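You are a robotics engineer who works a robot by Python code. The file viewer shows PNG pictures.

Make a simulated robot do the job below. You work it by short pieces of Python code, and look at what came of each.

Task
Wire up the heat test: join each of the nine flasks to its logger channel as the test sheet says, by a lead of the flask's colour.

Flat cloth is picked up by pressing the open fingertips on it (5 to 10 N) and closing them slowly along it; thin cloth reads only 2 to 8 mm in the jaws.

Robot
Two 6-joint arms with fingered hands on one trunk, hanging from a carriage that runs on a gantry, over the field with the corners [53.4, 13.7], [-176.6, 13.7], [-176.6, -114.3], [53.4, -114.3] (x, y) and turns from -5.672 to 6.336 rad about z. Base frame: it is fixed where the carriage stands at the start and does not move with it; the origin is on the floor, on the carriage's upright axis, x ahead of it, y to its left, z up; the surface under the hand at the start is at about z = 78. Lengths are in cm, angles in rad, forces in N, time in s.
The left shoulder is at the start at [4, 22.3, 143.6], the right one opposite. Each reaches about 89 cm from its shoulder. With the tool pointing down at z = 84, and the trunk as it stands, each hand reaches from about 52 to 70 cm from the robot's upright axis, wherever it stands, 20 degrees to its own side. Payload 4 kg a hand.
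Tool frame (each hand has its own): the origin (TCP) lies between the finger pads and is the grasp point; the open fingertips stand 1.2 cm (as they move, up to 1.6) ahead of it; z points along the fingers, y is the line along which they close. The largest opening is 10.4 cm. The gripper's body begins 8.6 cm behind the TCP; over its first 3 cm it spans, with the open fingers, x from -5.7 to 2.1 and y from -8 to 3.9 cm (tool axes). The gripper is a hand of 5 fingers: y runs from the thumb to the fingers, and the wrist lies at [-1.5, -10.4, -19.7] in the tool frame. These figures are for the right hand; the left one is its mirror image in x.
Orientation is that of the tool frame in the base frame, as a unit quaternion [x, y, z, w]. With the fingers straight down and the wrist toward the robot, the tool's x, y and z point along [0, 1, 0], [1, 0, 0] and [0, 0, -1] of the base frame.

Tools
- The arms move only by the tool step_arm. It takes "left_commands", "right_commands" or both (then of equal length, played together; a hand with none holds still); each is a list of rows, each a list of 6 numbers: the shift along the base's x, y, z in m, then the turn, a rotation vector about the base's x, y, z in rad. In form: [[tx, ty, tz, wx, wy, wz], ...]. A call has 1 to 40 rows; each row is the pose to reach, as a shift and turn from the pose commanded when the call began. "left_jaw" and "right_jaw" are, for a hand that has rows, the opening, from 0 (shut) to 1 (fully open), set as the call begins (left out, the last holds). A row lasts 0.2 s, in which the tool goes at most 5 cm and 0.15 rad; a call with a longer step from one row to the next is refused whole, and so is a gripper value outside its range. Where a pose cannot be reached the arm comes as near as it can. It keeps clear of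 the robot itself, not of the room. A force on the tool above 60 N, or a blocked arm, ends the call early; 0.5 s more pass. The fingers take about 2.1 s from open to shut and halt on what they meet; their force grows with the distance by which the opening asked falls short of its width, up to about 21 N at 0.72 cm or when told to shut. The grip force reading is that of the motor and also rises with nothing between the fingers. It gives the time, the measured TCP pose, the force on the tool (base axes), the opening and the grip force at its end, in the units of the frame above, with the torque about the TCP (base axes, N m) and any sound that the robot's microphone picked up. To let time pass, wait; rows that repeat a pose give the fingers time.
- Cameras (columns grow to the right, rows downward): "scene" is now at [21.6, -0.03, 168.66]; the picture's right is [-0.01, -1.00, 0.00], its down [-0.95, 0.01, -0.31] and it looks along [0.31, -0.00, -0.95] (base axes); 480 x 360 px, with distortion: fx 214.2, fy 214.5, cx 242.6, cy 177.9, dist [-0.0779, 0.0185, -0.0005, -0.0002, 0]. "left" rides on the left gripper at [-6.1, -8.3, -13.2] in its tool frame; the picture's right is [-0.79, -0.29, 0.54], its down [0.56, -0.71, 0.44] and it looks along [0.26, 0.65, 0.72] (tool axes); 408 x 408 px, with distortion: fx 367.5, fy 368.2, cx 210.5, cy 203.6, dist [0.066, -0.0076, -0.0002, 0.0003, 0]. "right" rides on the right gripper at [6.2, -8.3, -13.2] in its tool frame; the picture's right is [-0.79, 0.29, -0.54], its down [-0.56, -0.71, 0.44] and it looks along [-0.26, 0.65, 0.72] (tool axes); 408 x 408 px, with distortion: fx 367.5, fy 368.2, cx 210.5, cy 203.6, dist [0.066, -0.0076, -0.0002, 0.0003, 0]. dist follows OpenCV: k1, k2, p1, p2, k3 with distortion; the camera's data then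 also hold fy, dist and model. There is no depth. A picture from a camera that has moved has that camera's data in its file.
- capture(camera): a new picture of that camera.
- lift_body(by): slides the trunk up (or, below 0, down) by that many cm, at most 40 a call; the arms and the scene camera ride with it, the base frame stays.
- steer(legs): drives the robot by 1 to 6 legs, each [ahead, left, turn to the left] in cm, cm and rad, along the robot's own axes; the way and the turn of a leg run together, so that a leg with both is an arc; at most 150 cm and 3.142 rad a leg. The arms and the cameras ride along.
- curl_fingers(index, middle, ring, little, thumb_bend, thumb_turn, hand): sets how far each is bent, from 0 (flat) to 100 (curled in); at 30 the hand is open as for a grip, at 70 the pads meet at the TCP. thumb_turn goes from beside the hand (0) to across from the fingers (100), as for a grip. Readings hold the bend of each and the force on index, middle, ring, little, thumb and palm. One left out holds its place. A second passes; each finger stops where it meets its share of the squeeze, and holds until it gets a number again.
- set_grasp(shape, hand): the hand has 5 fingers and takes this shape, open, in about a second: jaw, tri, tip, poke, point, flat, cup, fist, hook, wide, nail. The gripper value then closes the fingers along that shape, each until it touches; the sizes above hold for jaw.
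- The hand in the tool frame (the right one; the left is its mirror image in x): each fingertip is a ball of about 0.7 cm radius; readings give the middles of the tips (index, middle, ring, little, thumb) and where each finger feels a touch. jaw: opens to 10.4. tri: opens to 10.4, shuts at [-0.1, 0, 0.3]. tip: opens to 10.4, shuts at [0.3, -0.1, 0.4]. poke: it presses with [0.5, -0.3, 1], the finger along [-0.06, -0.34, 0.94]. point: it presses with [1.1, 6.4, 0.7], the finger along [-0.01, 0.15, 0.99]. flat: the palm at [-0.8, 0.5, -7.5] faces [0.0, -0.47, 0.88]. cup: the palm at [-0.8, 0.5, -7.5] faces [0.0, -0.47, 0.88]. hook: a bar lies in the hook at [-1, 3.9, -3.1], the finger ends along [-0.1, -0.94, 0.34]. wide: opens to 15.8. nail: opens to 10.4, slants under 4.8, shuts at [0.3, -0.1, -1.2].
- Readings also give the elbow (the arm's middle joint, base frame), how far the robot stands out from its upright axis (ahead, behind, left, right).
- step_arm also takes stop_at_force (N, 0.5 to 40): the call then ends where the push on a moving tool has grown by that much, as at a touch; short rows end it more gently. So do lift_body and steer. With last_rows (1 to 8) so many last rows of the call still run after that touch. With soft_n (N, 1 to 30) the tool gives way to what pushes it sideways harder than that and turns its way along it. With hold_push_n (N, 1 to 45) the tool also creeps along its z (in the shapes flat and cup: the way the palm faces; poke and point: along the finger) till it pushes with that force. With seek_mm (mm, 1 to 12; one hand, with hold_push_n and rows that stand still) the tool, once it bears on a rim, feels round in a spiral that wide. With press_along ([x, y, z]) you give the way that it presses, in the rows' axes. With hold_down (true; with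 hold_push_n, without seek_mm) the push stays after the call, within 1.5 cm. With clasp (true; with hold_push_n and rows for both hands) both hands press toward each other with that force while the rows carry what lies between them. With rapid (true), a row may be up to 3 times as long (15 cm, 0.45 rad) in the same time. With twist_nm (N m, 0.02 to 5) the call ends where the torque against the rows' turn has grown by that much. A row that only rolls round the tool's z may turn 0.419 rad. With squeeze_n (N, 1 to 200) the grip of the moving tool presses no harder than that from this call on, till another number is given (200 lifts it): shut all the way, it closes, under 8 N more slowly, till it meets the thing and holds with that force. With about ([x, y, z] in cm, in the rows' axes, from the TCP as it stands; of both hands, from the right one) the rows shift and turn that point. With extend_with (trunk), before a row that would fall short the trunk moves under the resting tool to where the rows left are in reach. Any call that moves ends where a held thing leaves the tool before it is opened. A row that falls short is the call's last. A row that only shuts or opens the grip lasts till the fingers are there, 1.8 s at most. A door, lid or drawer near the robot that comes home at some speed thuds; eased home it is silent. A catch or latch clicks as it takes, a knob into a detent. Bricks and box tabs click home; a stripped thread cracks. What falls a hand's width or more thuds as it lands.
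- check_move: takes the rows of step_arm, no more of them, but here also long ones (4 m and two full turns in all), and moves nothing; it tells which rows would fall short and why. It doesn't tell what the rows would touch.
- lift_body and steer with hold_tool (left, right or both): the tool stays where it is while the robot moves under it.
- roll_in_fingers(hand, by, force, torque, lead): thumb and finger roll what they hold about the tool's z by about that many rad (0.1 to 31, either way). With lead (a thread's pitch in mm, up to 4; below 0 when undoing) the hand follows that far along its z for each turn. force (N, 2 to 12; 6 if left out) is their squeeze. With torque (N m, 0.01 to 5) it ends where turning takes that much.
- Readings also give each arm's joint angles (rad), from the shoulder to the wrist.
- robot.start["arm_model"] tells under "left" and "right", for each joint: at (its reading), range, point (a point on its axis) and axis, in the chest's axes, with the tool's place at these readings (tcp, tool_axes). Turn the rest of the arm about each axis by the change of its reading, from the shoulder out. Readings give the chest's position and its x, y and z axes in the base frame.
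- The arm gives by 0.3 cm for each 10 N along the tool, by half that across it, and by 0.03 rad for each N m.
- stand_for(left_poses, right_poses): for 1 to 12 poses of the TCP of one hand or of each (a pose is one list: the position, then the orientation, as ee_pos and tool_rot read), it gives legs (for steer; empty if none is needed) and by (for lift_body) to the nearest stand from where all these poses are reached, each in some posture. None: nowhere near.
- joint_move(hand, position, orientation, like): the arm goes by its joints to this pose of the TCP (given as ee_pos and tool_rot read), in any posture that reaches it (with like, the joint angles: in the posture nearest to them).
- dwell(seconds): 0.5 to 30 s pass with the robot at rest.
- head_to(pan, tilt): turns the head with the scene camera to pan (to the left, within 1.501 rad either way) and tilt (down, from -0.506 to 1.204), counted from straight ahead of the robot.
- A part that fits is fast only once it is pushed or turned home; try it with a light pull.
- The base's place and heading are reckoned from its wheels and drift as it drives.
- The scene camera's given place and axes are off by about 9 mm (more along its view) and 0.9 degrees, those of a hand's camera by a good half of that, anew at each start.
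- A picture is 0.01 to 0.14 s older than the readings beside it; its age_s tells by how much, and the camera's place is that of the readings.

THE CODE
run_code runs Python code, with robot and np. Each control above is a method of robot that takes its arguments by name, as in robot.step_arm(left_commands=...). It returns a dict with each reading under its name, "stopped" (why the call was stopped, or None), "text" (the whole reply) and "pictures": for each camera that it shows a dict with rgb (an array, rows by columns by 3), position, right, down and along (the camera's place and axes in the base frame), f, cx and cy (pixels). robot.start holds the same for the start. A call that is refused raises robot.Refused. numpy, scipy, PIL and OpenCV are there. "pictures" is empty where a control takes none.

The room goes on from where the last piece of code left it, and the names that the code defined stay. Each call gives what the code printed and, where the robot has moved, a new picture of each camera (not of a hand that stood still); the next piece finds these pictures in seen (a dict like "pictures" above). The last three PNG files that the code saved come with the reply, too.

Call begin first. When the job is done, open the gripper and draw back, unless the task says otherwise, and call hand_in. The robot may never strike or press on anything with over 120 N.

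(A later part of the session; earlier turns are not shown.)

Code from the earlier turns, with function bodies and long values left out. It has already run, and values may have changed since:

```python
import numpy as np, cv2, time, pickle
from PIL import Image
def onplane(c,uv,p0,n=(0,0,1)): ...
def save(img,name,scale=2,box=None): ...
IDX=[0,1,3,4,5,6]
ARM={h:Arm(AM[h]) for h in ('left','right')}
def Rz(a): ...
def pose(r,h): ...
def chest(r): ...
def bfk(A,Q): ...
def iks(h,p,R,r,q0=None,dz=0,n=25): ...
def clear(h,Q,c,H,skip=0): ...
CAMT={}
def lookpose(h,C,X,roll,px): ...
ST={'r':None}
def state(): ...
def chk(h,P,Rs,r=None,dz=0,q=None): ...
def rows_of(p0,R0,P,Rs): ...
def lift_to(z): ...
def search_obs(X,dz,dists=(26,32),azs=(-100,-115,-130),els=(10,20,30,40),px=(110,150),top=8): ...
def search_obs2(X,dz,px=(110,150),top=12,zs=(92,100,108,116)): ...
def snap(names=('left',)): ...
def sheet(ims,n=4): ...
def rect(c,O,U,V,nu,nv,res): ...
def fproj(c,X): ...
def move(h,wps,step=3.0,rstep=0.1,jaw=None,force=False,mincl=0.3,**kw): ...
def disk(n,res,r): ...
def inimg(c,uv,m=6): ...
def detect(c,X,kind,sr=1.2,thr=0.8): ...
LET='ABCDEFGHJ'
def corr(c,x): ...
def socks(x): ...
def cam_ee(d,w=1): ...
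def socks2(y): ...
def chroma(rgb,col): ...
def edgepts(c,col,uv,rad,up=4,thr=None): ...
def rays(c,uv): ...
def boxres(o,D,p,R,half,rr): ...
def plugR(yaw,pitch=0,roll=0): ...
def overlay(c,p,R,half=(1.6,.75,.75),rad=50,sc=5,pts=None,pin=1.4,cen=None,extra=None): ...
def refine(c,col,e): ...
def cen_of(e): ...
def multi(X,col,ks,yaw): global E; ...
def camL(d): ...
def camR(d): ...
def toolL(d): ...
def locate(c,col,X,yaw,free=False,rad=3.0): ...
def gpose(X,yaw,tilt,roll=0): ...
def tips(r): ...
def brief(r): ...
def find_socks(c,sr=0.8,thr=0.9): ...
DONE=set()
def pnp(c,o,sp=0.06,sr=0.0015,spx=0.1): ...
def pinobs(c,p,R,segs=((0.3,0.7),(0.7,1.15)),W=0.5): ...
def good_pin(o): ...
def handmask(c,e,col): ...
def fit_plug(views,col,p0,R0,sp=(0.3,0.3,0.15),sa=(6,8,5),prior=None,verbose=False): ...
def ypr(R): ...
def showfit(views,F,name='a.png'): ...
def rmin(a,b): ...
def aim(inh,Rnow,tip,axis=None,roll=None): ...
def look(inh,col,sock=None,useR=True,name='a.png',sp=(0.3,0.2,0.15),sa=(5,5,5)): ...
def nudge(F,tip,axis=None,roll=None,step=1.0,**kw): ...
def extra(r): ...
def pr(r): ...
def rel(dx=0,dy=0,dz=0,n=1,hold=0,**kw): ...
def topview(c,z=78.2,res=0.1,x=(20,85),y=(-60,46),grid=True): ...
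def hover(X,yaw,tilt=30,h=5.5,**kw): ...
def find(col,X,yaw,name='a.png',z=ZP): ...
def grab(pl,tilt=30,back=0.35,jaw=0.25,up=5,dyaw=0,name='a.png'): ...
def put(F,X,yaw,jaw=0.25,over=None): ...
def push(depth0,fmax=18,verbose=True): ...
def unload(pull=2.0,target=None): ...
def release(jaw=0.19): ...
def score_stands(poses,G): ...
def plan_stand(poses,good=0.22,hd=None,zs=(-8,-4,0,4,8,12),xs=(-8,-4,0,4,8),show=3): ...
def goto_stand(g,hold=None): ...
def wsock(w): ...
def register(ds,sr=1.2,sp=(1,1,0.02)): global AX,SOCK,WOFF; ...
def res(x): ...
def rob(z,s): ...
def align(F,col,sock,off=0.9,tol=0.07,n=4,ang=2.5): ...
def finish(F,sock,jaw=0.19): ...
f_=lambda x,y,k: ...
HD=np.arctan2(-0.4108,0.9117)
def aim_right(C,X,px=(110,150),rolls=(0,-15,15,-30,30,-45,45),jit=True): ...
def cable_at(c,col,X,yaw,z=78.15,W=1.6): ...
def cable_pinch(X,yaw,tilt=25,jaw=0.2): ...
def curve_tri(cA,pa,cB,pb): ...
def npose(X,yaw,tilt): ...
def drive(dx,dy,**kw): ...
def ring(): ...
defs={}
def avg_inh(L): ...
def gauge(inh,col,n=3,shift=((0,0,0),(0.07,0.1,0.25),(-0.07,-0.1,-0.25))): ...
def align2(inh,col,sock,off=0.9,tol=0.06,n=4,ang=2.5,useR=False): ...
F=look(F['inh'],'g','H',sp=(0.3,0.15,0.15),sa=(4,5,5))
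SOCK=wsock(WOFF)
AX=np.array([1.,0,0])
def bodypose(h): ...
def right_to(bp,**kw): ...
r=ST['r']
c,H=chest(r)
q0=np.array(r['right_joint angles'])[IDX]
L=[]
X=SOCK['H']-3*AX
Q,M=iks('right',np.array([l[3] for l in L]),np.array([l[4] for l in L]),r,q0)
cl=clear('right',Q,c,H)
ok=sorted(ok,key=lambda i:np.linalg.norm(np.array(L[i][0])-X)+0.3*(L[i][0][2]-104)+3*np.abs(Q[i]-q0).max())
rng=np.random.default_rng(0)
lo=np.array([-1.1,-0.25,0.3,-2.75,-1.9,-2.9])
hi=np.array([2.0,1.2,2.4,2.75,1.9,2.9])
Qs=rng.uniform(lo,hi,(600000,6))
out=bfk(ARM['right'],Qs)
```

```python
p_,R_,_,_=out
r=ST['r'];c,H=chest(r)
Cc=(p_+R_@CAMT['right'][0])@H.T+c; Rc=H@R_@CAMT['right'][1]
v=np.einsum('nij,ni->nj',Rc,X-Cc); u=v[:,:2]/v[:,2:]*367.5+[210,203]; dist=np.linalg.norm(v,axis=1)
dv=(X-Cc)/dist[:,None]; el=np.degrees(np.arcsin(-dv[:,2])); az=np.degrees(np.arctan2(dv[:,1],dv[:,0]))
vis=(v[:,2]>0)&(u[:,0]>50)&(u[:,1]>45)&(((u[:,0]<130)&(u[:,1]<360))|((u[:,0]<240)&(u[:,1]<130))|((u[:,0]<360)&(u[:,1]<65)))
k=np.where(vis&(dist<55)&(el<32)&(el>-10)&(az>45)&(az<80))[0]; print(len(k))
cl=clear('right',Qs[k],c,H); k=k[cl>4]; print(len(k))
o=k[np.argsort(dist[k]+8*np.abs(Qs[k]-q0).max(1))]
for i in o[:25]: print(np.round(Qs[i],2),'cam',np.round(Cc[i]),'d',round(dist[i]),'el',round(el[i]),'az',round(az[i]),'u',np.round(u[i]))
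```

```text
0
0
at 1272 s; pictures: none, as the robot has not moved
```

```python
Pb=p_+R_@CAMT['right'][0]; Rb=R_@CAMT['right'][1]
pre=(Pb[:,0]>35)&(Pb[:,2]<-5)&(Rb[:,1,2]>0.3); Pb,Rb,Qb=Pb[pre],Rb[pre],Qs[pre]; print(len(Qb))
pT,RT=pose(ST['r'],'left')
poses=[(pT+[9.5,0,0],RT),(pT+[0,0,0],RT),(pT+[6,0,5],RT)]
G=np.array([(x,y,z,hd) for x in (0,4,8,12) for y in np.arange(-68,-39,4) for z in (136,140,144,148) for hd in (HD,-0.25)],float)
M,Ql=score_stands(poses,G); res=[]
for g,m in zip(G,M):
    if m.min()<0.15: continue
    Hh=Rz(np.degrees(g[3])); Xb=Hh.T@(X-g[:3])
    v=np.einsum('nij,ni->nj',Rb,Xb-Pb); u=v[:,:2]/v[:,2:]*367.5+[210,203]; dist=np.linalg.norm(v,axis=1)
    dv=((Xb-Pb)/dist[:,None])@Hh.T; el=np.degrees(np.arcsin(-dv[:,2])); az=np.degrees(np.arctan2(dv[:,1],dv[:,0]))
    vis=(v[:,2]>0)&(u[:,0]>50)&(u[:,1]>45)&(((u[:,0]<130)&(u[:,1]<360))|((u[:,0]<240)&(u[:,1]<130))|((u[:,0]<360)&(u[:,1]<65)))
    k=np.where(vis&(el<32)&(el>-10)&(az>45)&(az<78))[0]
    if len(k): k=k[clear('right',Qb[k],g[:3],Hh)>4]
    if len(k): i=k[dist[k].argmin()]; res.append((dist[i],g,m.min(),Qb[i],el[i],az[i],u[i],len(k)))
res.sort(key=lambda t:t[0])
for t in res[:25]: print(round(t[0]),np.round(t[1],2),round(t[2],2),np.round(t[3],2),round(t[4]),round(t[5]),np.round(t[6]),t[7])
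```

```text
40555
41 [  8.   -56.   148.    -0.25] 0.15 [ 0.62 -0.25  0.55  1.67 -1.35  1.17] 6 76 [205. 101.] 1590
42 [  4.   -56.   136.    -0.25] 0.18 [ 0.55 -0.25  0.97 -2.22  1.08 -2.68] 19 69 [ 57. 263.] 1361
42 [  4.   -56.   148.    -0.25] 0.18 [ 0.62 -0.25  0.55  1.67 -1.35  1.17] 5 70 [174.  81.] 1788
43 [  4.   -56.   144.    -0.25] 0.18 [ 0.83 -0.22  0.3  -2.2   1.37  2.29] 19 60 [251.  49.] 1681
43 [  4.   -56.   140.    -0.25] 0.18 [ 0.98 -0.25  0.35 -1.89  1.22  0.52] 13 73 [118. 163.] 1535
43 [ 12.   -60.   144.    -0.25] 0.24 [ 0.83 -0.22  0.3  -2.2   1.37  2.29] 18 73 [172.  71.] 1266
43 [  0.   -56.   136.    -0.25] 0.2 [ 0.55 -0.25  0.97 -2.22  1.08 -2.68] 19 64 [ 60. 228.] 1497
44 [  4.   -48.   144.    -0.42] 0.19 [ 0.76 -0.25  0.55  1.46 -1.66  1.35] 9 72 [103.  53.] 1704
44 [  0.   -56.   144.    -0.25] 0.2 [ 0.92 -0.23  0.39  1.4  -0.86 -1.99] 3 62 [78. 65.] 1833
44 [  8.   -60.   144.    -0.25] 0.26 [ 0.43 -0.25  0.87 -2.03  1.01  2.28] 14 61 [ 61. 151.] 1456
44 [  0.   -56.   140.    -0.25] 0.2 [ 0.98 -0.25  0.35 -1.89  1.22  0.52] 12 68 [123. 196.] 1660
44 [ 12.   -60.   148.    -0.25] 0.23 [ 0.38 -0.24  0.85 -1.99  1.07  1.67] 10 62 [111. 120.] 1365
45 [ 12.   -52.   148.    -0.42] 0.2 [ 0.38 -0.24  0.85 -1.99  1.07  1.67] 10 59 [ 65. 104.] 1410
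45 [  4.   -48.   148.    -0.42] 0.19 [ 0.62 -0.25  0.55  1.67 -1.35  1.17] 5 67 [209. 108.] 1790
45 [  8.   -60.   148.    -0.25] 0.25 [ 0.62 -0.25  0.55  1.67 -1.35  1.17] 5 77 [210. 109.] 1568
46 [  8.   -60.   140.    -0.25] 0.2 [ 0.55 -0.25  0.97 -2.22  1.08 -2.68] 23 76 [ 74. 314.] 1320
46 [  4.   -60.   136.    -0.25] 0.19 [ 0.89 -0.24  0.32 -1.58  1.5   0.34] 2 70 [ 61. 264.] 1305
46 [  0.   -48.   140.    -0.42] 0.2 [ 0.43 -0.25  0.87 -2.03  1.01  2.28] 8 47 [ 81. 107.] 1699
46 [  8.   -52.   144.    -0.42] 0.15 [ 0.83 -0.22  0.3  -2.2   1.37  2.29] 17 65 [157.  68.] 1483
46 [  4.   -60.   148.    -0.25] 0.27 [ 0.62 -0.25  0.55  1.67 -1.35  1.17] 5 72 [182.  90.] 1761
46 [  4.   -60.   144.    -0.25] 0.28 [ 0.43 -0.25  0.87 -2.03  1.01  2.28] 13 57 [ 92. 142.] 1643
46 [ 12.   -60.   140.    -0.25] 0.15 [ 0.84 -0.24  0.69 -1.99  1.3   1.63] 21 76 [ 53. 189.] 1176
47 [  0.   -48.   148.    -0.42] 0.23 [ 0.62 -0.25  0.55  1.67 -1.35  1.17] 5 62 [183.  91.] 1879
47 [  0.   -48.   144.    -0.42] 0.23 [ 0.43 -0.25  0.87 -2.03  1.01  2.28] 13 47 [ 89. 141.] 1802
47 [  4.   -60.   140.    -0.25] 0.27 [ 0.55 -0.25  0.97 -2.22  1.08 -2.68] 22 71 [ 77. 279.] 1509
at 1272 s; pictures: none, as the robot has not moved
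```

```python
def dot(c,X,srch=0.55):
    u=fproj(c,X)[0]; px=np.linalg.norm(X-c['position'])/367; rr=0.28/px+1.3; S=srch/px
    if not (rr+S+3<u[0]<404-rr-S and rr+S+3<u[1]<404-rr-S) or not inimg(c,u,4): return None
    g=c['rgb'].astype(np.float32).mean(2); n=int(rr+S+3); x0,y0=int(round(u[0]))-n,int(round(u[1]))-n
    w=g[y0:y0+2*n+1,x0:x0+2*n+1]; yy,xx=np.mgrid[y0:y0+2*n+1,x0:x0+2*n+1]
    ws=cv2.GaussianBlur(w,(0,0),0.7); k=np.where(np.hypot(xx-u[0],yy-u[1])<=S,ws,999).argmin(); v=np.array([xx.flat[k],yy.flat[k]],float)
    for it in range(3):
        D=np.hypot(xx-v[0],yy-v[1]); ring=w[(D>rr)&(D<rr+1.2)]
        if len(ring)<6: return None
        bg=np.median(ring); a=np.clip(bg-w-4,0,None)*(D<=rr)
        if a.sum()<1: return None
        v=np.array([(a*xx).sum(),(a*yy).sum()])/a.sum()
    if a.max()<28 or bg<110 or np.percentile(np.abs(ring-bg),85)>9: return None
    return v,float(a.max())
def find_socks(c,sr=0.8,thr=0.9):
    o=[]
    for n,X in SOCK.items():
        if n in DONE: continue
        e=dot(c,X) if n in LET else detect(c,X,'L',sr,thr)
        if e: o.append((n,e[0]))
    return o
r=goto_stand(np.r_[4,-52,142,HD],hold='left')
d=snap(('left','right'))
for h,c in (('L',camL(d)),('R',camR(d))):
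    for n in LET:
        e=dot(c,SOCK[n])
        if e: print(h,n,np.round(e[0]-fproj(c,SOCK[n])[0],2),round(e[1]))
save(d['right']['rgb'],'b.png',4,(60,30,290,220))
```

```text
stand [3.97, -51.89, 141.92] -0.412 hand [65.58, -31.02, 102.51]
L F [0.32 0.36] 151
R C [0.22 1.04] 32
R D [-0.18  0.91] 32
R E [-0.41  0.87] 54
R F [-0.25  0.99] 84
R G [-0.57  0.93] 93
R H [-0.51  0.93] 109
R J [-0.78  1.04] 117
at 1277 s; pictures: scene, right, b.png
```

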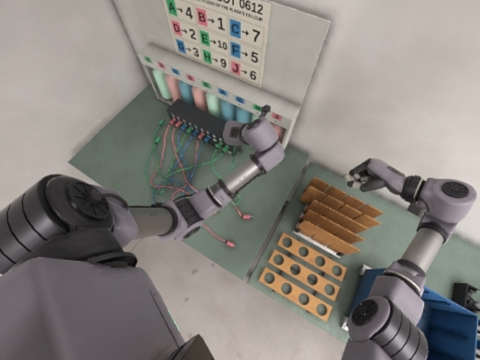

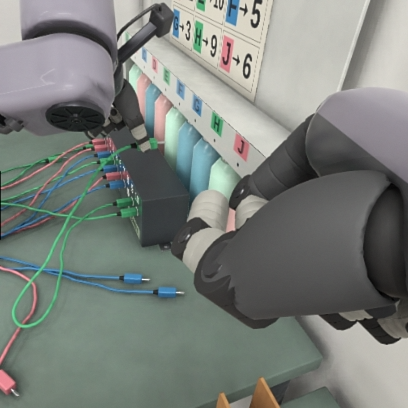

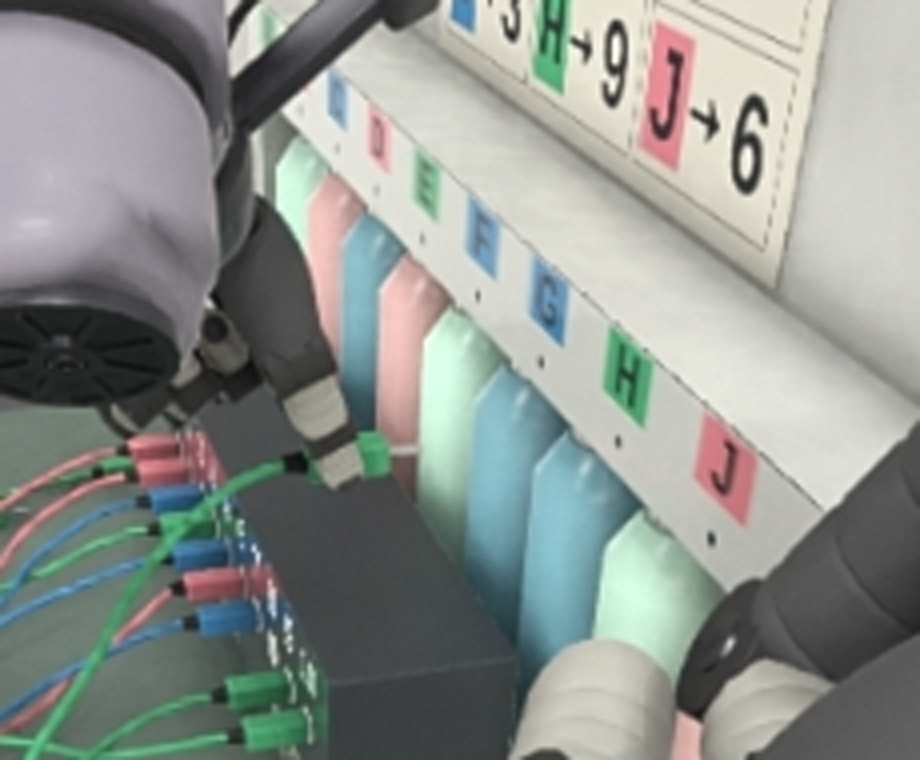

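```python
p,R=toolL(d)
T1=aim(F['inh'],R,SOCK['H']-4.0*AX,roll=0); move('left',T1,step=1.5)
d=snap(('left','right')); register([d])
F=look(F['inh'],'g','H',sp=(0.3,0.15,0.15),sa=(4,5,5)); 
F=look(F['inh'],'g','H',sp=(0.3,0.15,0.15),sa=(4,5,5)); 
```

```text
registered [-0.008  0.052 -0.001] sd [0.053 0.044 0.001] n [2, 4] max res 1.2
   plug from pinch [ 0.58  0.03 -0.57]
socks L 2 0.02 [-0.01 -0.    0.01] R 4 0.07 | change [ 0.06  0.01  0.05  0.13 -4.49  1.1 ] ypr [0.7 4.4 3.4] sd [0.01 0.02 0.04] pins [[0.0, 0.01], [-0.02, 0.0]] ff 6.9 6.9 F [-0.14, 0.11, -0.29]
   tip - socket [-4.061  0.142  0.363]
   plug from pinch [ 0.58  0.03 -0.56]
socks L 2 0.02 [-0.01 -0.    0.01] R 4 0.07 | change [ 0.   -0.    0.01 -0.01  0.03 -0.04] ypr [0.6 4.4 3.4] sd [0.01 0.02 0.04] pins [[0.0, 0.01], [-0.01, 0.01]] ff 6.9 6.8 F [0.2, 0.19, 0.02]
   tip - socket [-4.058  0.143  0.372]
at 1280 s; pictures: scene, left, a.png
```

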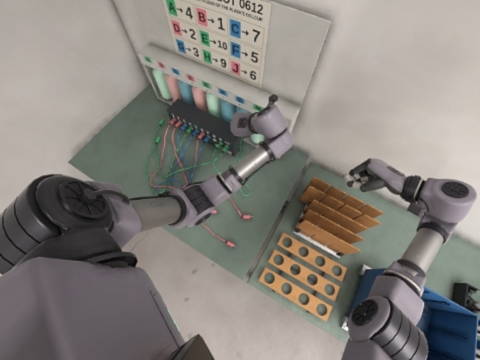

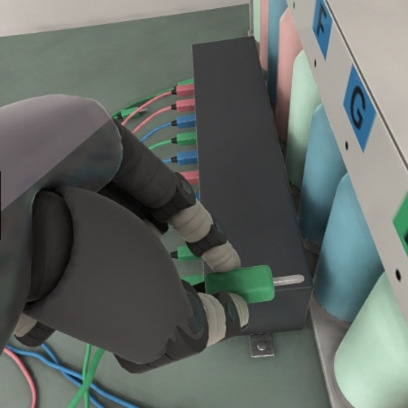

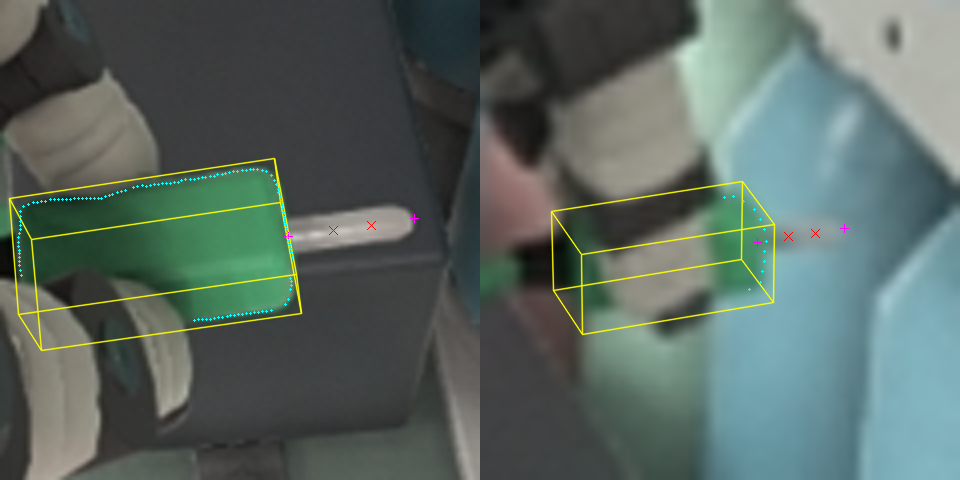

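```python
nudge(F,SOCK['H']-3.7*AX)
F=look(F['inh'],'g','H',sp=(0.2,0.1,0.1),sa=(3,3,4),name='b.png'); INH=F['inh']
F=align2(INH,'g','H')
```

```text
plug from pinch [ 0.57 -0.01 -0.51]
socks L 2 0.05 [-0.03 -0.06  0.1 ] R 3 0.05 | change [ 0.01  0.01  0.02 -0.19  1.06  1.72] ypr [ 1.6 -0.8  3.2] sd [0.01 0.02 0.04] pins [[-0.0, 0.01], [-0.01, 0.01]] ff 7.1 7.2 F [-0.5, 0.14, -0.11]
   tip - socket [-3.779  0.058  0.071]
   plug from pinch [ 0.57 -0.01 -0.51]
socks L 2 0.05 [-0.02 -0.05  0.11] R 3 0.06 | change [ 0.   -0.   -0.   -0.05  0.01  0.07] ypr [ 1.7 -0.8  3.1] sd [0.01 0.02 0.03] pins [[-0.0, 0.01]] ff 7.1 7.1 F [-0.02, 0.07, -0.02]
   tip - socket [-3.783  0.063  0.065]
   plug from pinch [ 0.56 -0.02 -0.52]
socks L 0 0 [0. 0. 0.] R 2 0.05 | change [-0.01 -0.   -0.    0.32 -0.    0.19] ypr [ 1.8 -0.8  3.6] sd [0.01 0.02 0.03] pins [[-0.0, 0.01]] ff 7.1 7.1 F [0.2, 0.16, 0.0]
   tip - socket [-0.864 -0.084 -0.061]
   plug from pinch [ 0.56 -0.01 -0.52]
socks L 0 0 [0. 0. 0.] R 2 0.06 | change [-0.01  0.   -0.    0.47 -0.    0.15] ypr [ 1.9 -0.8  3.7] sd [0.01 0.02 0.03] pins [[-0.0, 0.01]] ff 7.1 7.0 F [-0.31, -0.08, -0.38]
   tip - socket [-0.819  0.048  0.008]
at 1285 s; pictures: scene, left, b.png, a.png
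```

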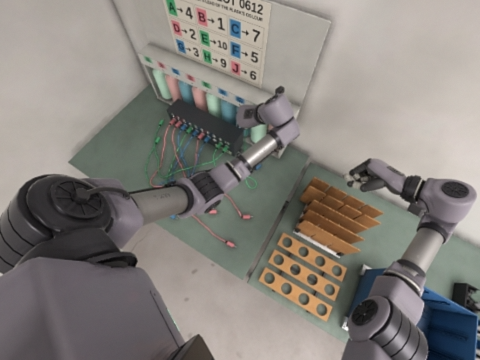

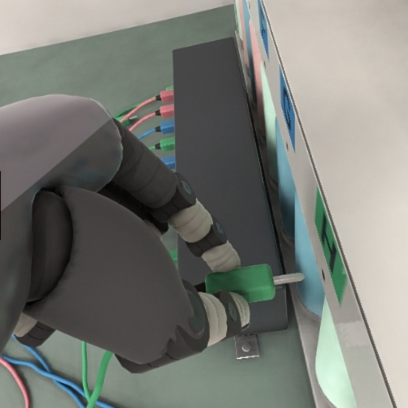

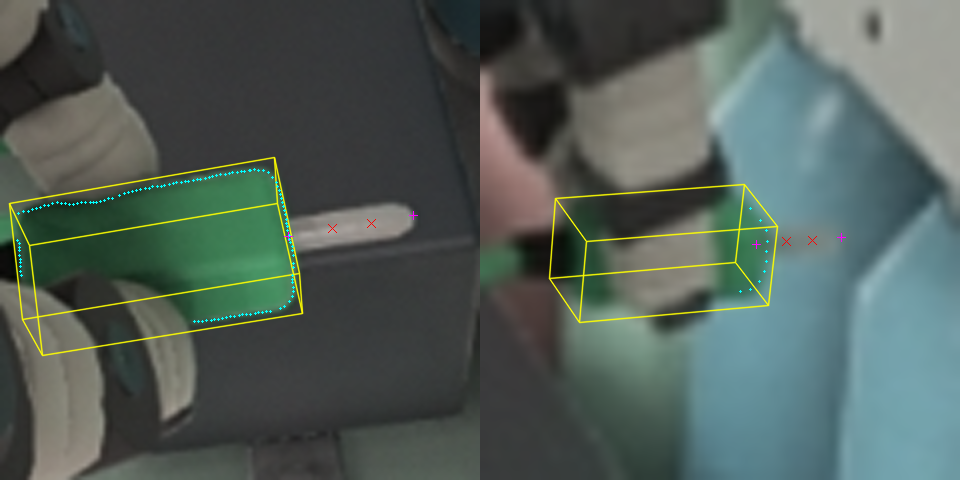

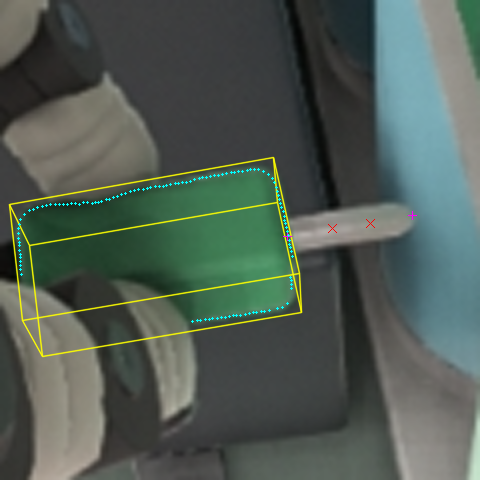

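```python
c=F['V'][0][0]; print(ST['r']['left_joint angles'])
u=fproj(c,SOCK['H'])[0]; ut=fproj(c,F['tip']+0.82*AX)[0]; print(u,ut)
a=cv2.resize(c['rgb'][240:310,265:355],None,fx=10,fy=10,interpolation=cv2.INTER_CUBIC)
for w,col_ in ((u,(255,255,0)),(ut,(255,0,255))):
    v=((w-[265,240]+0.5)*10-0.5); cv2.drawMarker(a,(int(v[0]),int(v[1])),col_,cv2.MARKER_CROSS,15,1)
Image.fromarray(a).save('a.png')
save(F['d']['right']['rgb'],'b.png',10,(160,110,250,180))
```

```text
[0.499, 0.15, 0.0, 1.269, -0.571, -1.787, 2.171]
[322.361 273.781] [322.121 272.71 ]
at 1285 s; pictures: a.png, b.png
```

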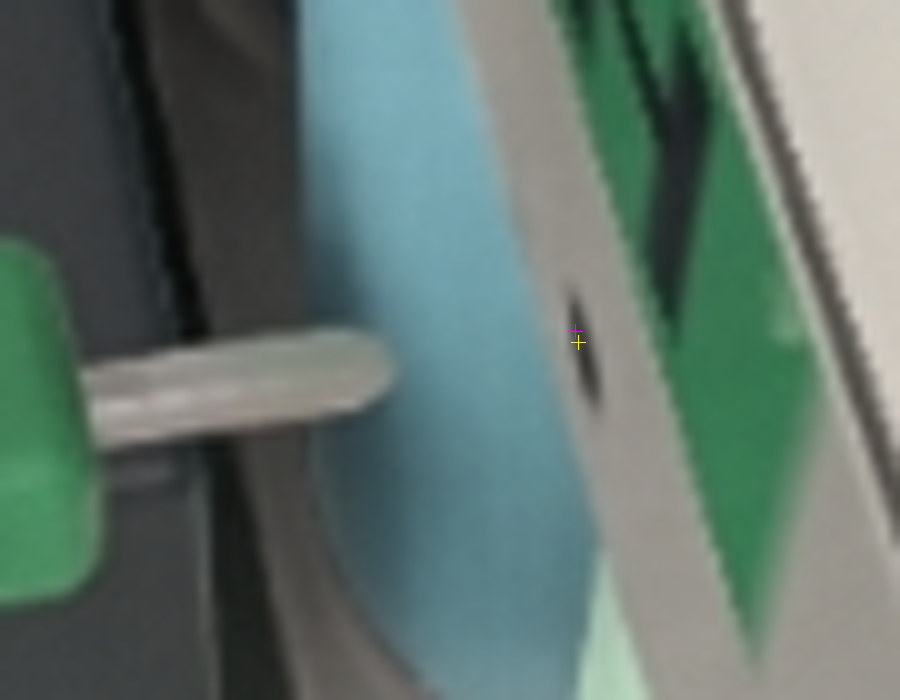

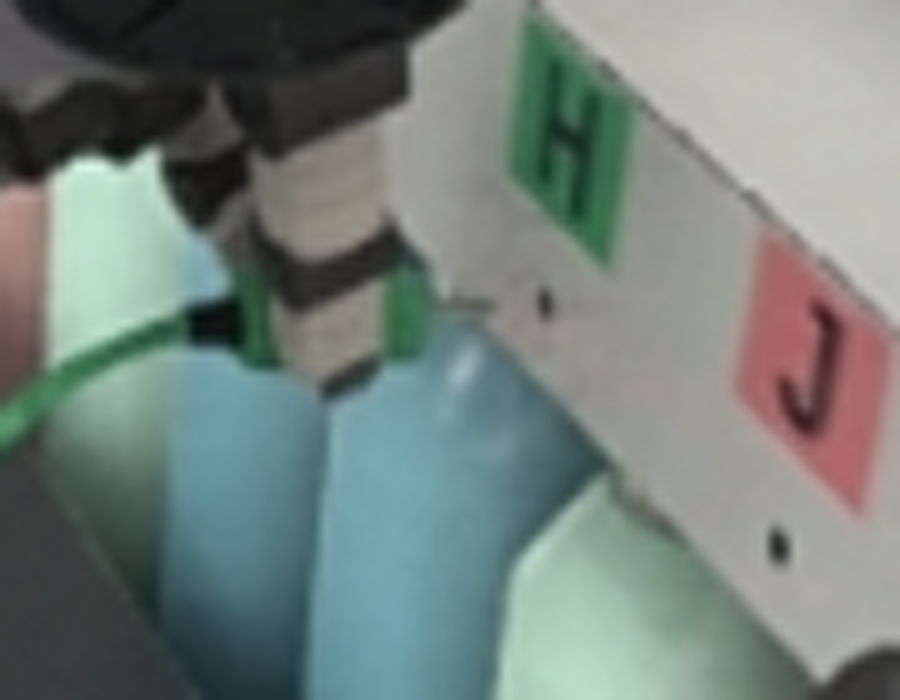

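```python
rel(0,-0.08,0.0,hold=1)
ok=push(F['tip'][0]-SOCK['H'][0]); print(ok)
d=snap(('left','right')); save(d['right']['rgb'],'b.png',10,(160,110,250,180))
```

```text
0.08:0.1,-0.1,-0.6 | 0.37:-0.8,0.4,-0.2 | 0.44:-2.1,0.6,0.2 | 0.75:-3.5,0.9,0.1 | 1.07:-4.9,1.1,0.5 | 1.06:-8.2,0.6,0.6 | 1.18:-11.9,-0.2,0.4 | 1.64:-11.1,-0.2,0.0 snap | 1.69:-13.6,-0.7,0.8
True
at 1297 s; pictures: scene, left, b.png
```

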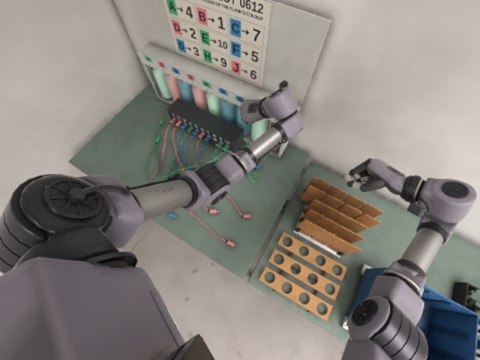

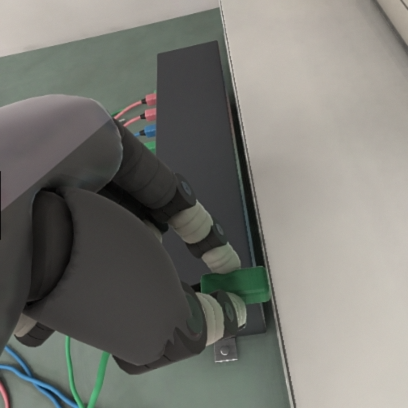

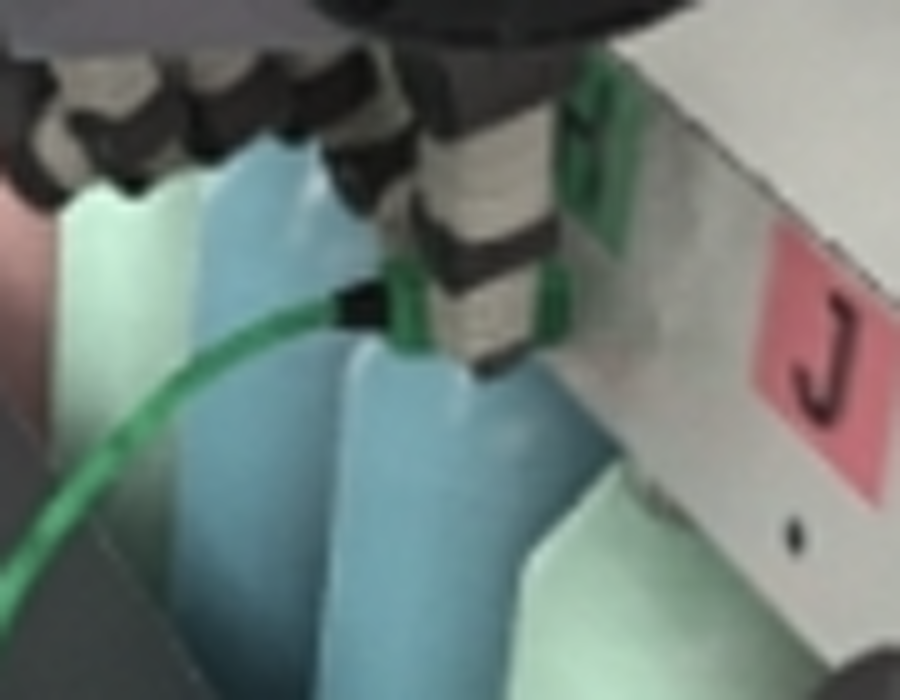

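```python
ok=unload(); print(ok)
if ok:
    release(0.22); DONE.add('H')
d=snap(('left','right')); c=camR(d)
for n in LET:
    e=dot(c,SOCK[n])
    if e: print(n,np.round(e[0]-fproj(c,SOCK[n])[0],2),round(e[1]))
save(d['right']['rgb'],'b.png',2)
```

```text
74.95:-9.8,-0.2,-0.6 | 74.92:-5.3,-0.8,0.5 | 74.86:1.1,0.6,-0.5 | 74.86:4.3,0.5,-0.3
True
F [-0.15  0.28] 76
G [-0.43  0.13] 84
J [-0.49  0.13] 118
at 1308 s; pictures: scene, left, b.png
```

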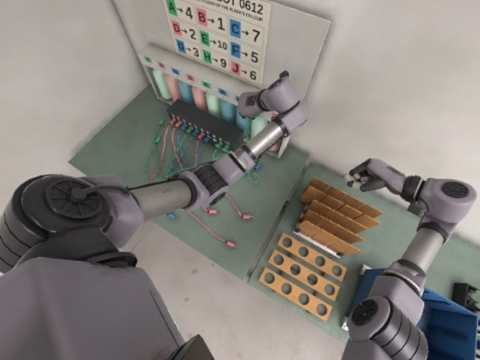

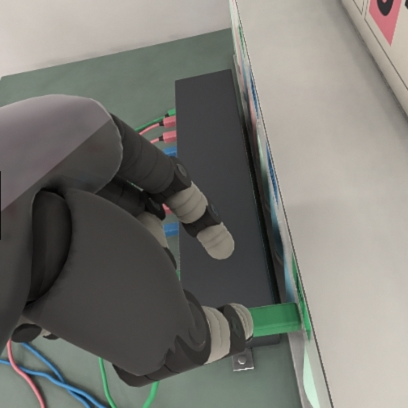

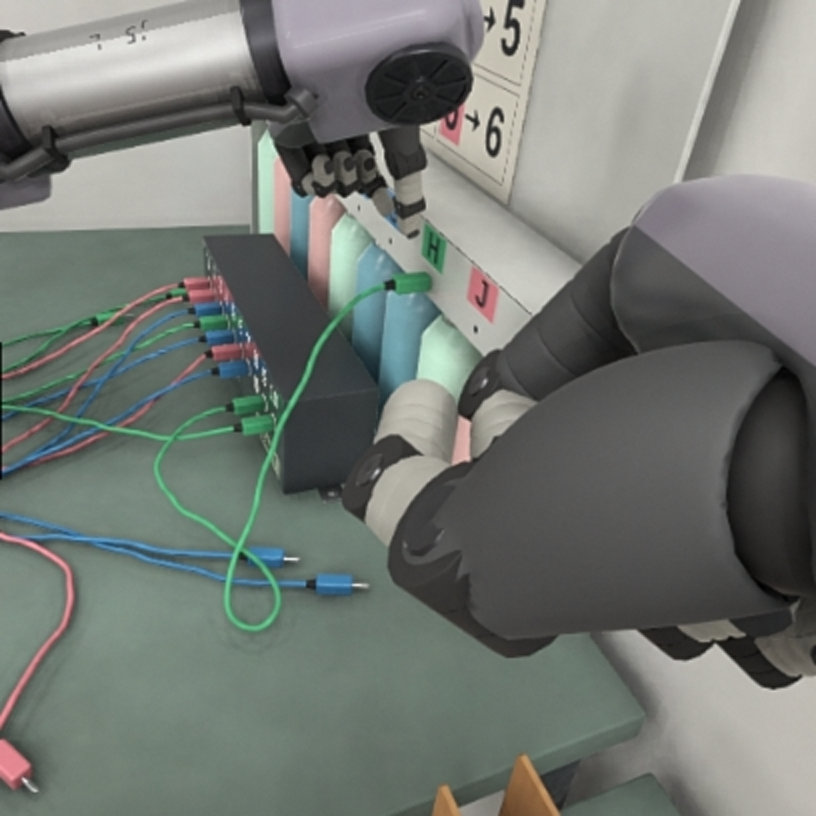

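```python
def dotL(c,X):
    """slanted, near view: blob inside the socket's neighbourhood on the face"""
    Y=np.array(X,float); g=c['rgb'].astype(np.float32).mean(2); th=np.linspace(0,2*np.pi,24,endpoint=False)
    if not inimg(c,fproj(c,Y)[0],10): return None
    for it,rad in enumerate((0.9,0.7,0.7)):
        P=fproj(c,Y+rad*np.c_[0*th,np.cos(th),np.sin(th)])
        if P.min()<1 or P.max()>406: return None
        m=np.zeros((408,408),np.uint8); cv2.fillPoly(m,[np.round(P*16).astype(np.int32)],1,shift=4); yy,xx=np.nonzero(m)
        if len(yy)<12: return None
        w=g[yy,xx]; bg=np.percentile(w,65); a=np.clip(bg-w-8,0,None)
        if a.sum()<1: return None
        k=a.argmax() if it==0 else None
        if it==0:
            lab=cv2.connectedComponents(((g<bg-8-0.3*a.max())&(m>0)).astype(np.uint8))[1]; u0=fproj(c,X)[0]
            L_=lab[yy,xx]; ids=[i for i in set(L_) if i]
            i=min(ids,key=lambda i:np.hypot(xx[L_==i].mean()-u0[0],yy[L_==i].mean()-u0[1])); a=a*(L_==i)
        v=np.array([(a*xx).sum(),(a*yy).sum()])/a.sum(); Y=onplane(c,v,X,np.array([1.,0,0]))
    sp=np.sqrt((a*((xx-v[0])**2+(yy-v[1])**2)).sum()/a.sum())*np.linalg.norm(X-c['position'])/367
    if a.max()<25 or bg<80 or sp>0.2 or np.linalg.norm(v-fproj(c,X)[0])*np.linalg.norm(X-c['position'])/367>0.5: return None
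    return v,float(a.max()),sp
def find_socks(c,sr=0.8,thr=0.9):
    o=[]
    for n,X in SOCK.items():
        if n in DONE: continue
        if n in LET: e=dotL(c,X) if np.linalg.norm(X-c['position'])<32 else dot(c,X)
        else: e=detect(c,X,'L',sr,thr)
        if e: o.append((n,e[0]))
    return o
c=F['V'][0][0]
for n in 'FGH': print(n,dotL(c,SOCK[n]),fproj(c,SOCK[n])[0])
move('left',gpose((62,-24,108),0,30),step=2)
r=goto_stand(np.r_[-4,-28,142,HD])
move('left',gpose((58,6,98),0,30),step=2)
r=goto_stand(np.r_[-2,-26,132,HD])
hover((65.3,17),8,h=8)
pl=find('g',(65.3,17),10)
```

```text
F (array([264.398,  63.98 ]), 47.03333282470703, np.float64(0.14752042126681675)) [264.713  63.6  ]
G (array([286.752, 145.842]), 63.333335876464844, np.float64(0.12672544704360147)) [286.673 145.456]
H (array([322.946, 274.775]), 84.0, np.float64(0.14176888533805249)) [322.361 273.781]
stand [-3.67, -28.24, 141.89] -0.419 hand [53.61, -0.19, 108.1]
stand [-2.07, -26.08, 132.26] -0.415 hand [59.29, 8.11, 88.17]
plug [65.2  16.91 78.55] 13.6 inliers 0.86
at 1319 s; pictures: scene, right, left, a.png
```

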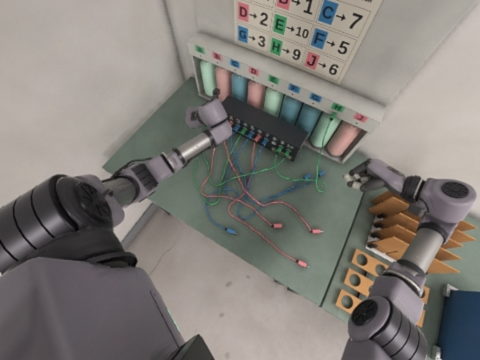

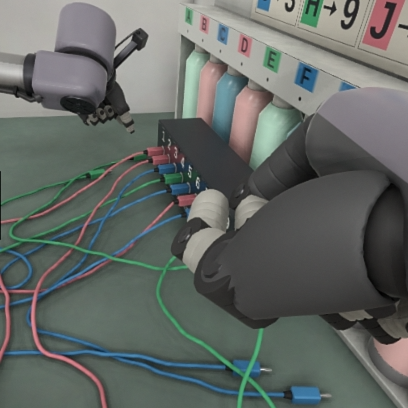

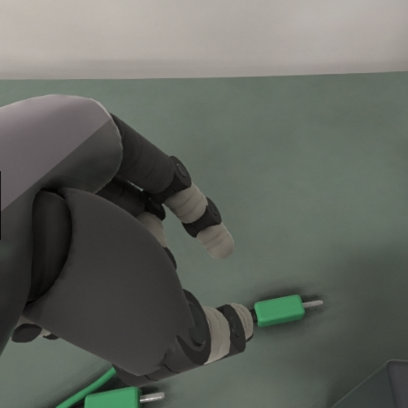

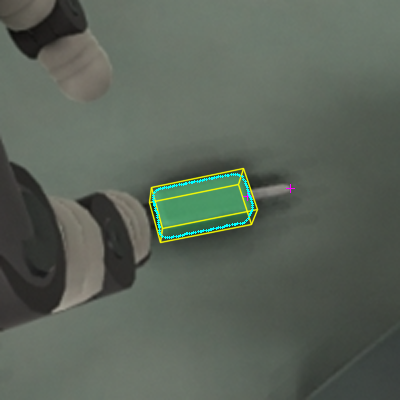

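```python
F=grab(pl,jaw=0.24,up=7,back=0.45,dyaw=1)
p,R=F['tool']
T0=aim(F['inh'],R,np.r_[61,10,93],roll=0)
r=move('left',[(p+[-3,0,3],R),T0],step=1.5); brief(r)
r=goto_stand(np.r_[-3,-40,142,HD]); brief(r)
d=snap(('left','right','scene')); save(d['right']['rgb'],'b.png',2)
```

```text
STOPPED stopped in row 12 (left hand): the force on the tool changed by as much as was asked; the commanded pose now lies on the row's line, as far along as the tool got
tips z [79.01 78.92]
t 1327.5 stop None ee [64.31, 16.63, 79.16] F [0.85, -0.45, 2.82] w 0.78 ff [13.8, 0.0, 0.1, 0.0, 17.2, 0.0] tips [-0.7, 0.93, 0.35] [0.16, -1.24, 0.31] {}
on table [65.01 16.84 78.54] [ 9.9 -0.3  1.9] in hand [-0.225 -0.152  0.86 ] [-0.811 -0.297  0.504]
t 1330.6 stop None ee [64.12, 16.72, 86.0] F [0.6, -0.7, -1.0] w 0.87 ff [7.0, 0.0, 0.0, 0.0, 7.2, 0.0] tips [-0.7, 0.93, 0.35] [-0.12, -1.27, 0.36] {}
   plug from pinch [ 0.2  -0.03 -0.55]
socks L 0 0 [0. 0. 0.] R 6 0.05 | change [ 0.12  0.02 -0.02  1.18 -1.18  6.32] ypr [16.2  1.   3.1] sd [0.01 0.04 0.11] pins [[-0.01, -0.0]] ff 7.1 7.2 F [-0.16, -0.19, -0.44]
t 1333.5 stop None ee [57.33, 10.15, 93.86] F [-0.6, -0.7, 0.4] w 0.83 ff [7.1, 0.0, 0.0, 0.1, 7.2, 0.1] tips [-0.7, 0.93, 0.35] [-0.12, -1.27, 0.36] {}
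stand [-2.89, -39.75, 141.94] -0.414 hand [56.7, -3.49, 103.49]
t 1336.9 stop None ee [56.7, -3.49, 103.49] F [0.1, 0.0, -0.7] w 0.83 ff [7.1, 0.0, 0.1, 0.0, 7.3, 0.0] tips [-0.7, 0.93, 0.35] [-0.12, -1.27, 0.36] {}
at 1337 s; pictures: scene, right, left, a.png, b.png
```

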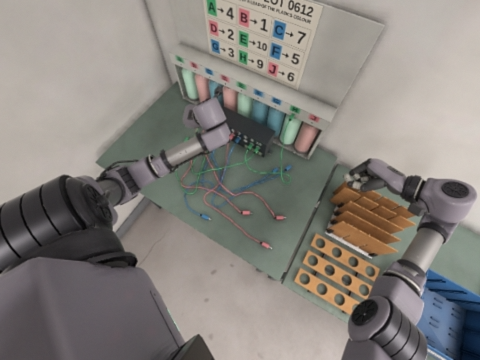

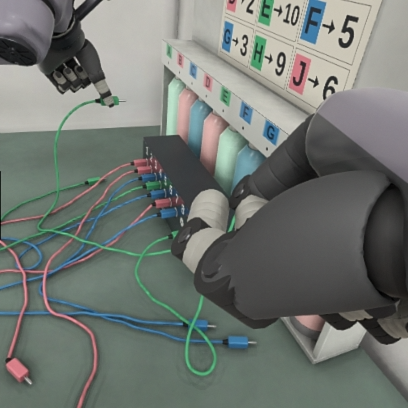

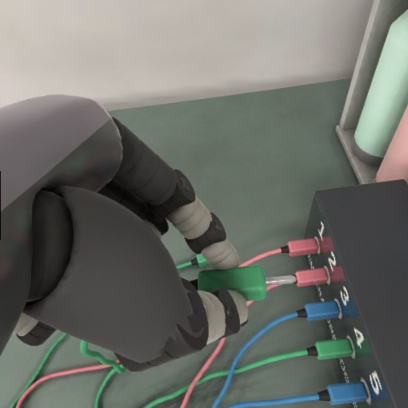

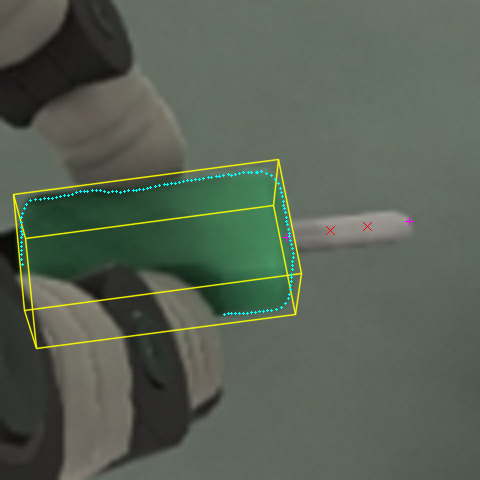

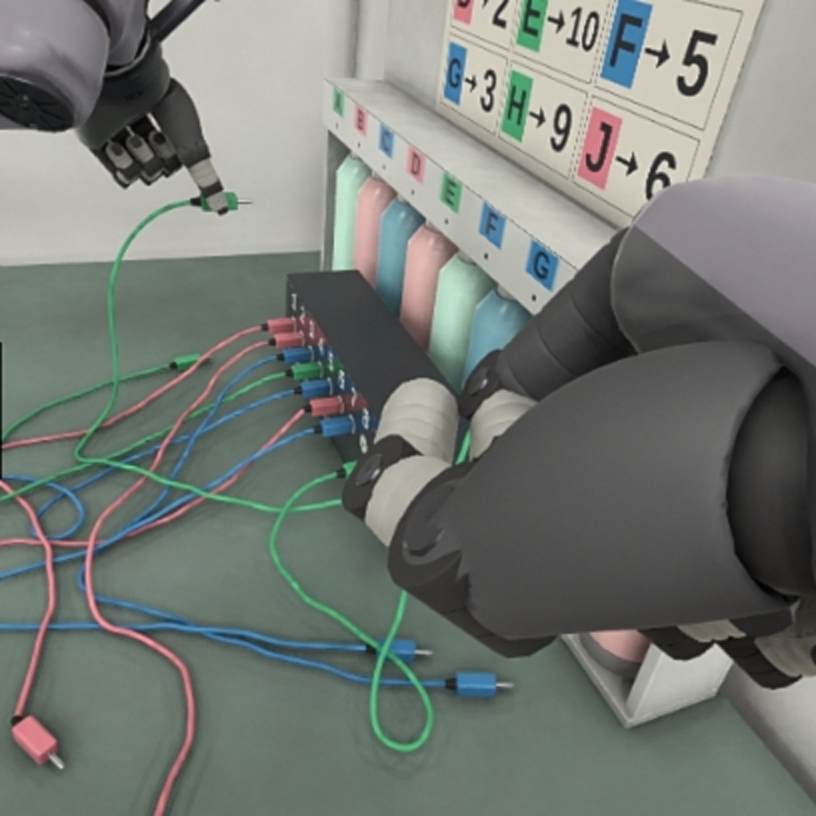

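```python
def rack_approach(F,s,col,so=4.0):
    d=snap(('left',)); p,R=toolL(d)
    move('left',[aim(F['inh'],R,SOCK[s]-9*AX,roll=0),aim(F['inh'],R,SOCK[s]-so*AX,roll=0)],step=1.5)
    d=snap(('left','right')); register([d])
    F=look(F['inh'],col,s,sp=(0.3,0.15,0.15),sa=(4,5,5),name=None)
    F=look(F['inh'],col,s,sp=(0.3,0.15,0.15),sa=(4,5,5),name='c.png')
    nudge(F,SOCK[s]-(so-0.3)*AX)
    F=look(F['inh'],col,s,sp=(0.2,0.1,0.1),sa=(3,3,4),name='b.png')
    return F
p,R=pose(ST['r'],'left'); move('left',(p+[-2,-12,0],R),step=2)
r=goto_stand(np.r_[4,-29,142,HD]); brief(r)
F=rack_approach(F,'E','g'); INH=F['inh']
```

```text
stand [4.14, -29.2, 141.81] -0.414 hand [61.38, -4.95, 103.6]
t 1340.8 stop None ee [61.38, -4.95, 103.6] F [-0.5, -0.6, 0.1] w 0.83 ff [7.0, 0.1, 0.0, 0.0, 7.1, 0.0] tips [-0.7, 0.93, 0.35] [-0.12, -1.27, 0.36] {}
registered [-0.041  0.049 -0.001] sd [0.043 0.042 0.001] n [2, 5] max res 1.3
   plug from pinch [ 0.18 -0.04 -0.55]
socks L 2 0.01 [ 0.01 -0.04 -0.02] R 5 0.07 | change [ 0.02 -0.01  0.02  0.68 -5.24 -2.61] ypr [-2.9  4.9  4. ] sd [0.01 0.02 0.04] pins [[0.0, 0.0], [-0.01, -0.0]] ff 7.2 7.1 F [-0.24, 0.24, -0.28]
   tip - socket [-3.89  -0.12   0.276]
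   plug from pinch [ 0.17 -0.03 -0.56]
socks L 2 0.01 [ 0.01 -0.04 -0.01] R 5 0.07 | change [-0.    0.01 -0.01  0.01 -0.24 -0.17] ypr [-3.1  5.1  4. ] sd [0.01 0.02 0.04] pins [[0.0, 0.0], [-0.01, -0.0]] ff 7.1 7.0 F [-0.44, -0.02, -0.04]
   tip - socket [-3.891 -0.119  0.276]
   plug from pinch [ 0.18 -0.03 -0.57]
socks L 2 0.02 [-0.05  0.01 -0.07] R 4 0.08 | change [-0.    0.   -0.01  0.14  0.75  0.45] ypr [ 0.4 -0.4  3.9] sd [0.01 0.02 0.04] pins [[0.0, 0.0], [-0.0, -0.0]] ff 7.1 7.0 F [0.01, 0.01, -0.27]
   tip - socket [-3.682 -0.04   0.076]
at 1347 s; pictures: scene, right, left, c.png, b.png
```

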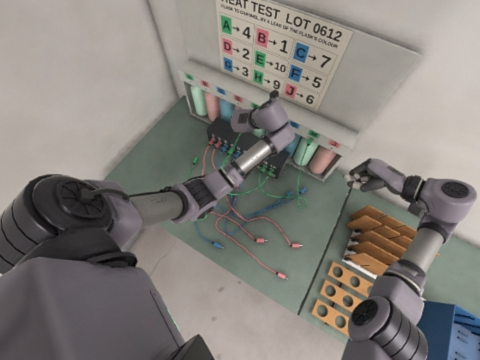

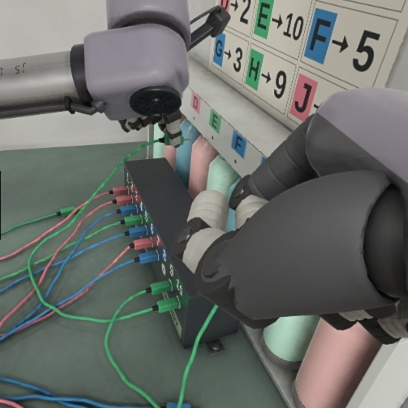

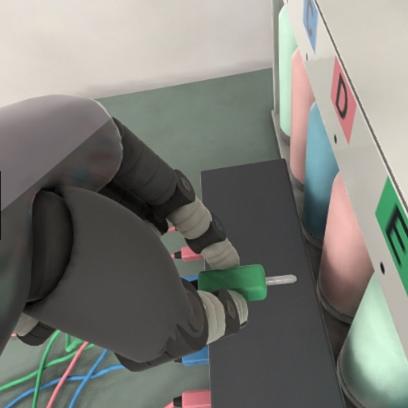

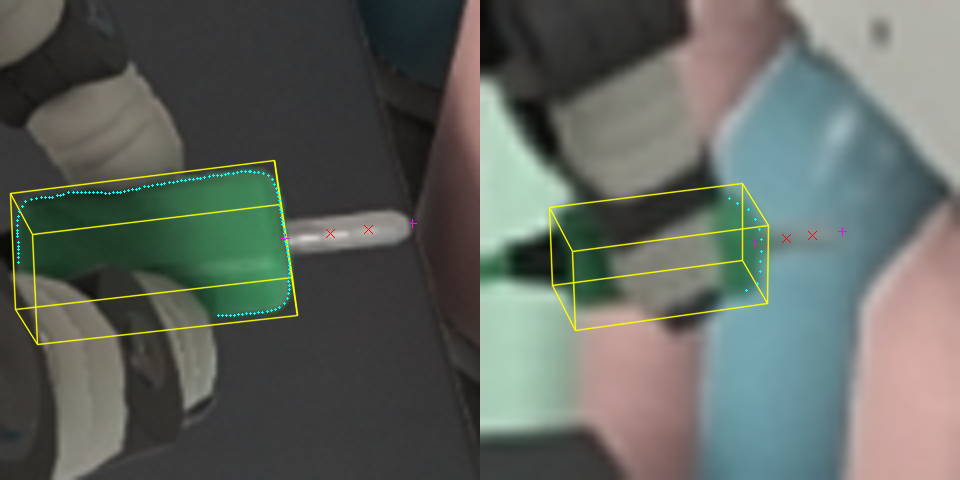

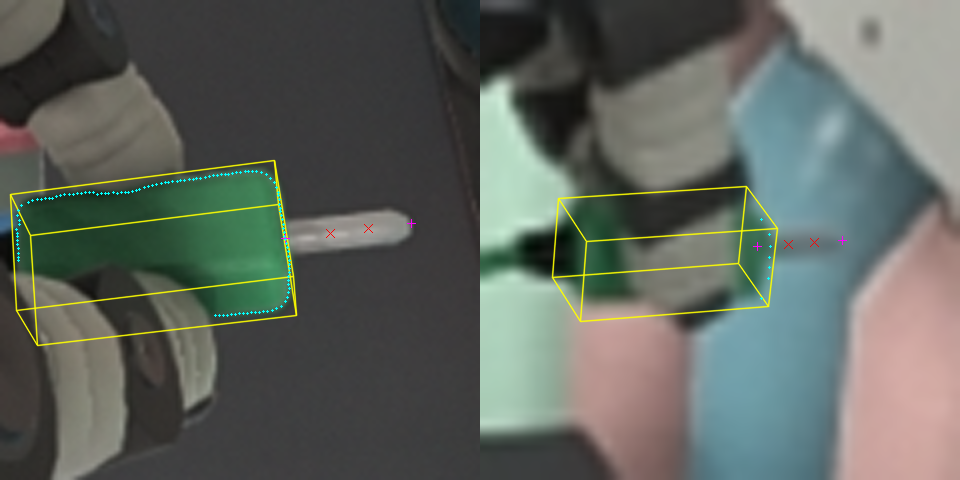

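```python
def closeup(F,s,name='b.png'):
    ims=[]
    cr=camR(F['d']); cr,_,_=pnp(cr,find_socks(cr),sp=0.1,sr=0.002,spx=0.15)
    for c,(w,h,k) in ((F['V'][0][0],(50,35,7)),(cr,(25,18,14))):
        u=fproj(c,SOCK[s])[0]; ut=fproj(c,F['tip']+(SOCK[s][0]-F['tip'][0])*AX)[0]; x0,y0=int(u[0])-int(1.4*w),int(u[1])-h
        a=cv2.resize(c['rgb'][y0:y0+2*h,x0:x0+2*w],None,fx=k,fy=k,interpolation=cv2.INTER_CUBIC)
        for q,cc in ((ut,(255,0,255)),(fproj(c,F['tip'])[0],(255,255,0))):
            v=((q-[x0,y0]+0.5)*k-0.5); cv2.drawMarker(a,(int(v[0]),int(v[1])),cc,cv2.MARKER_CROSS,11,1)
        ims.append(a[:490,:700])
    Image.fromarray(np.hstack([i[:490] for i in ims])).save(name)
F=align2(INH,'g','E'); closeup(F,'E')
```

```text
plug from pinch [ 0.18 -0.03 -0.57]
socks L 2 0.02 [-0.05  0.01 -0.06] R 4 0.08 | change [ 0.    0.   -0.   -0.15  0.02 -0.05] ypr [ 0.3 -0.4  3.7] sd [0.01 0.02 0.03] pins [[-0.0, 0.0]] ff 7.1 7.1 F [-0.46, -0.2, 0.11]
   tip - socket [-3.684 -0.039  0.07 ]
   plug from pinch [ 0.17 -0.04 -0.57]
socks L 2 0.03 [-0.03 -0.03  0.03] R 3 0.12 | change [-0.01 -0.   -0.    0.45  0.02 -0.12] ypr [ 0.3 -0.5  4.4] sd [0.01 0.02 0.03] pins [[-0.0, 0.01]] ff 7.2 7.2 F [0.42, 0.22, 0.11]
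   tip - socket [-0.874 -0.031 -0.013]
at 1349 s; pictures: scene, left, a.png, b.png
```

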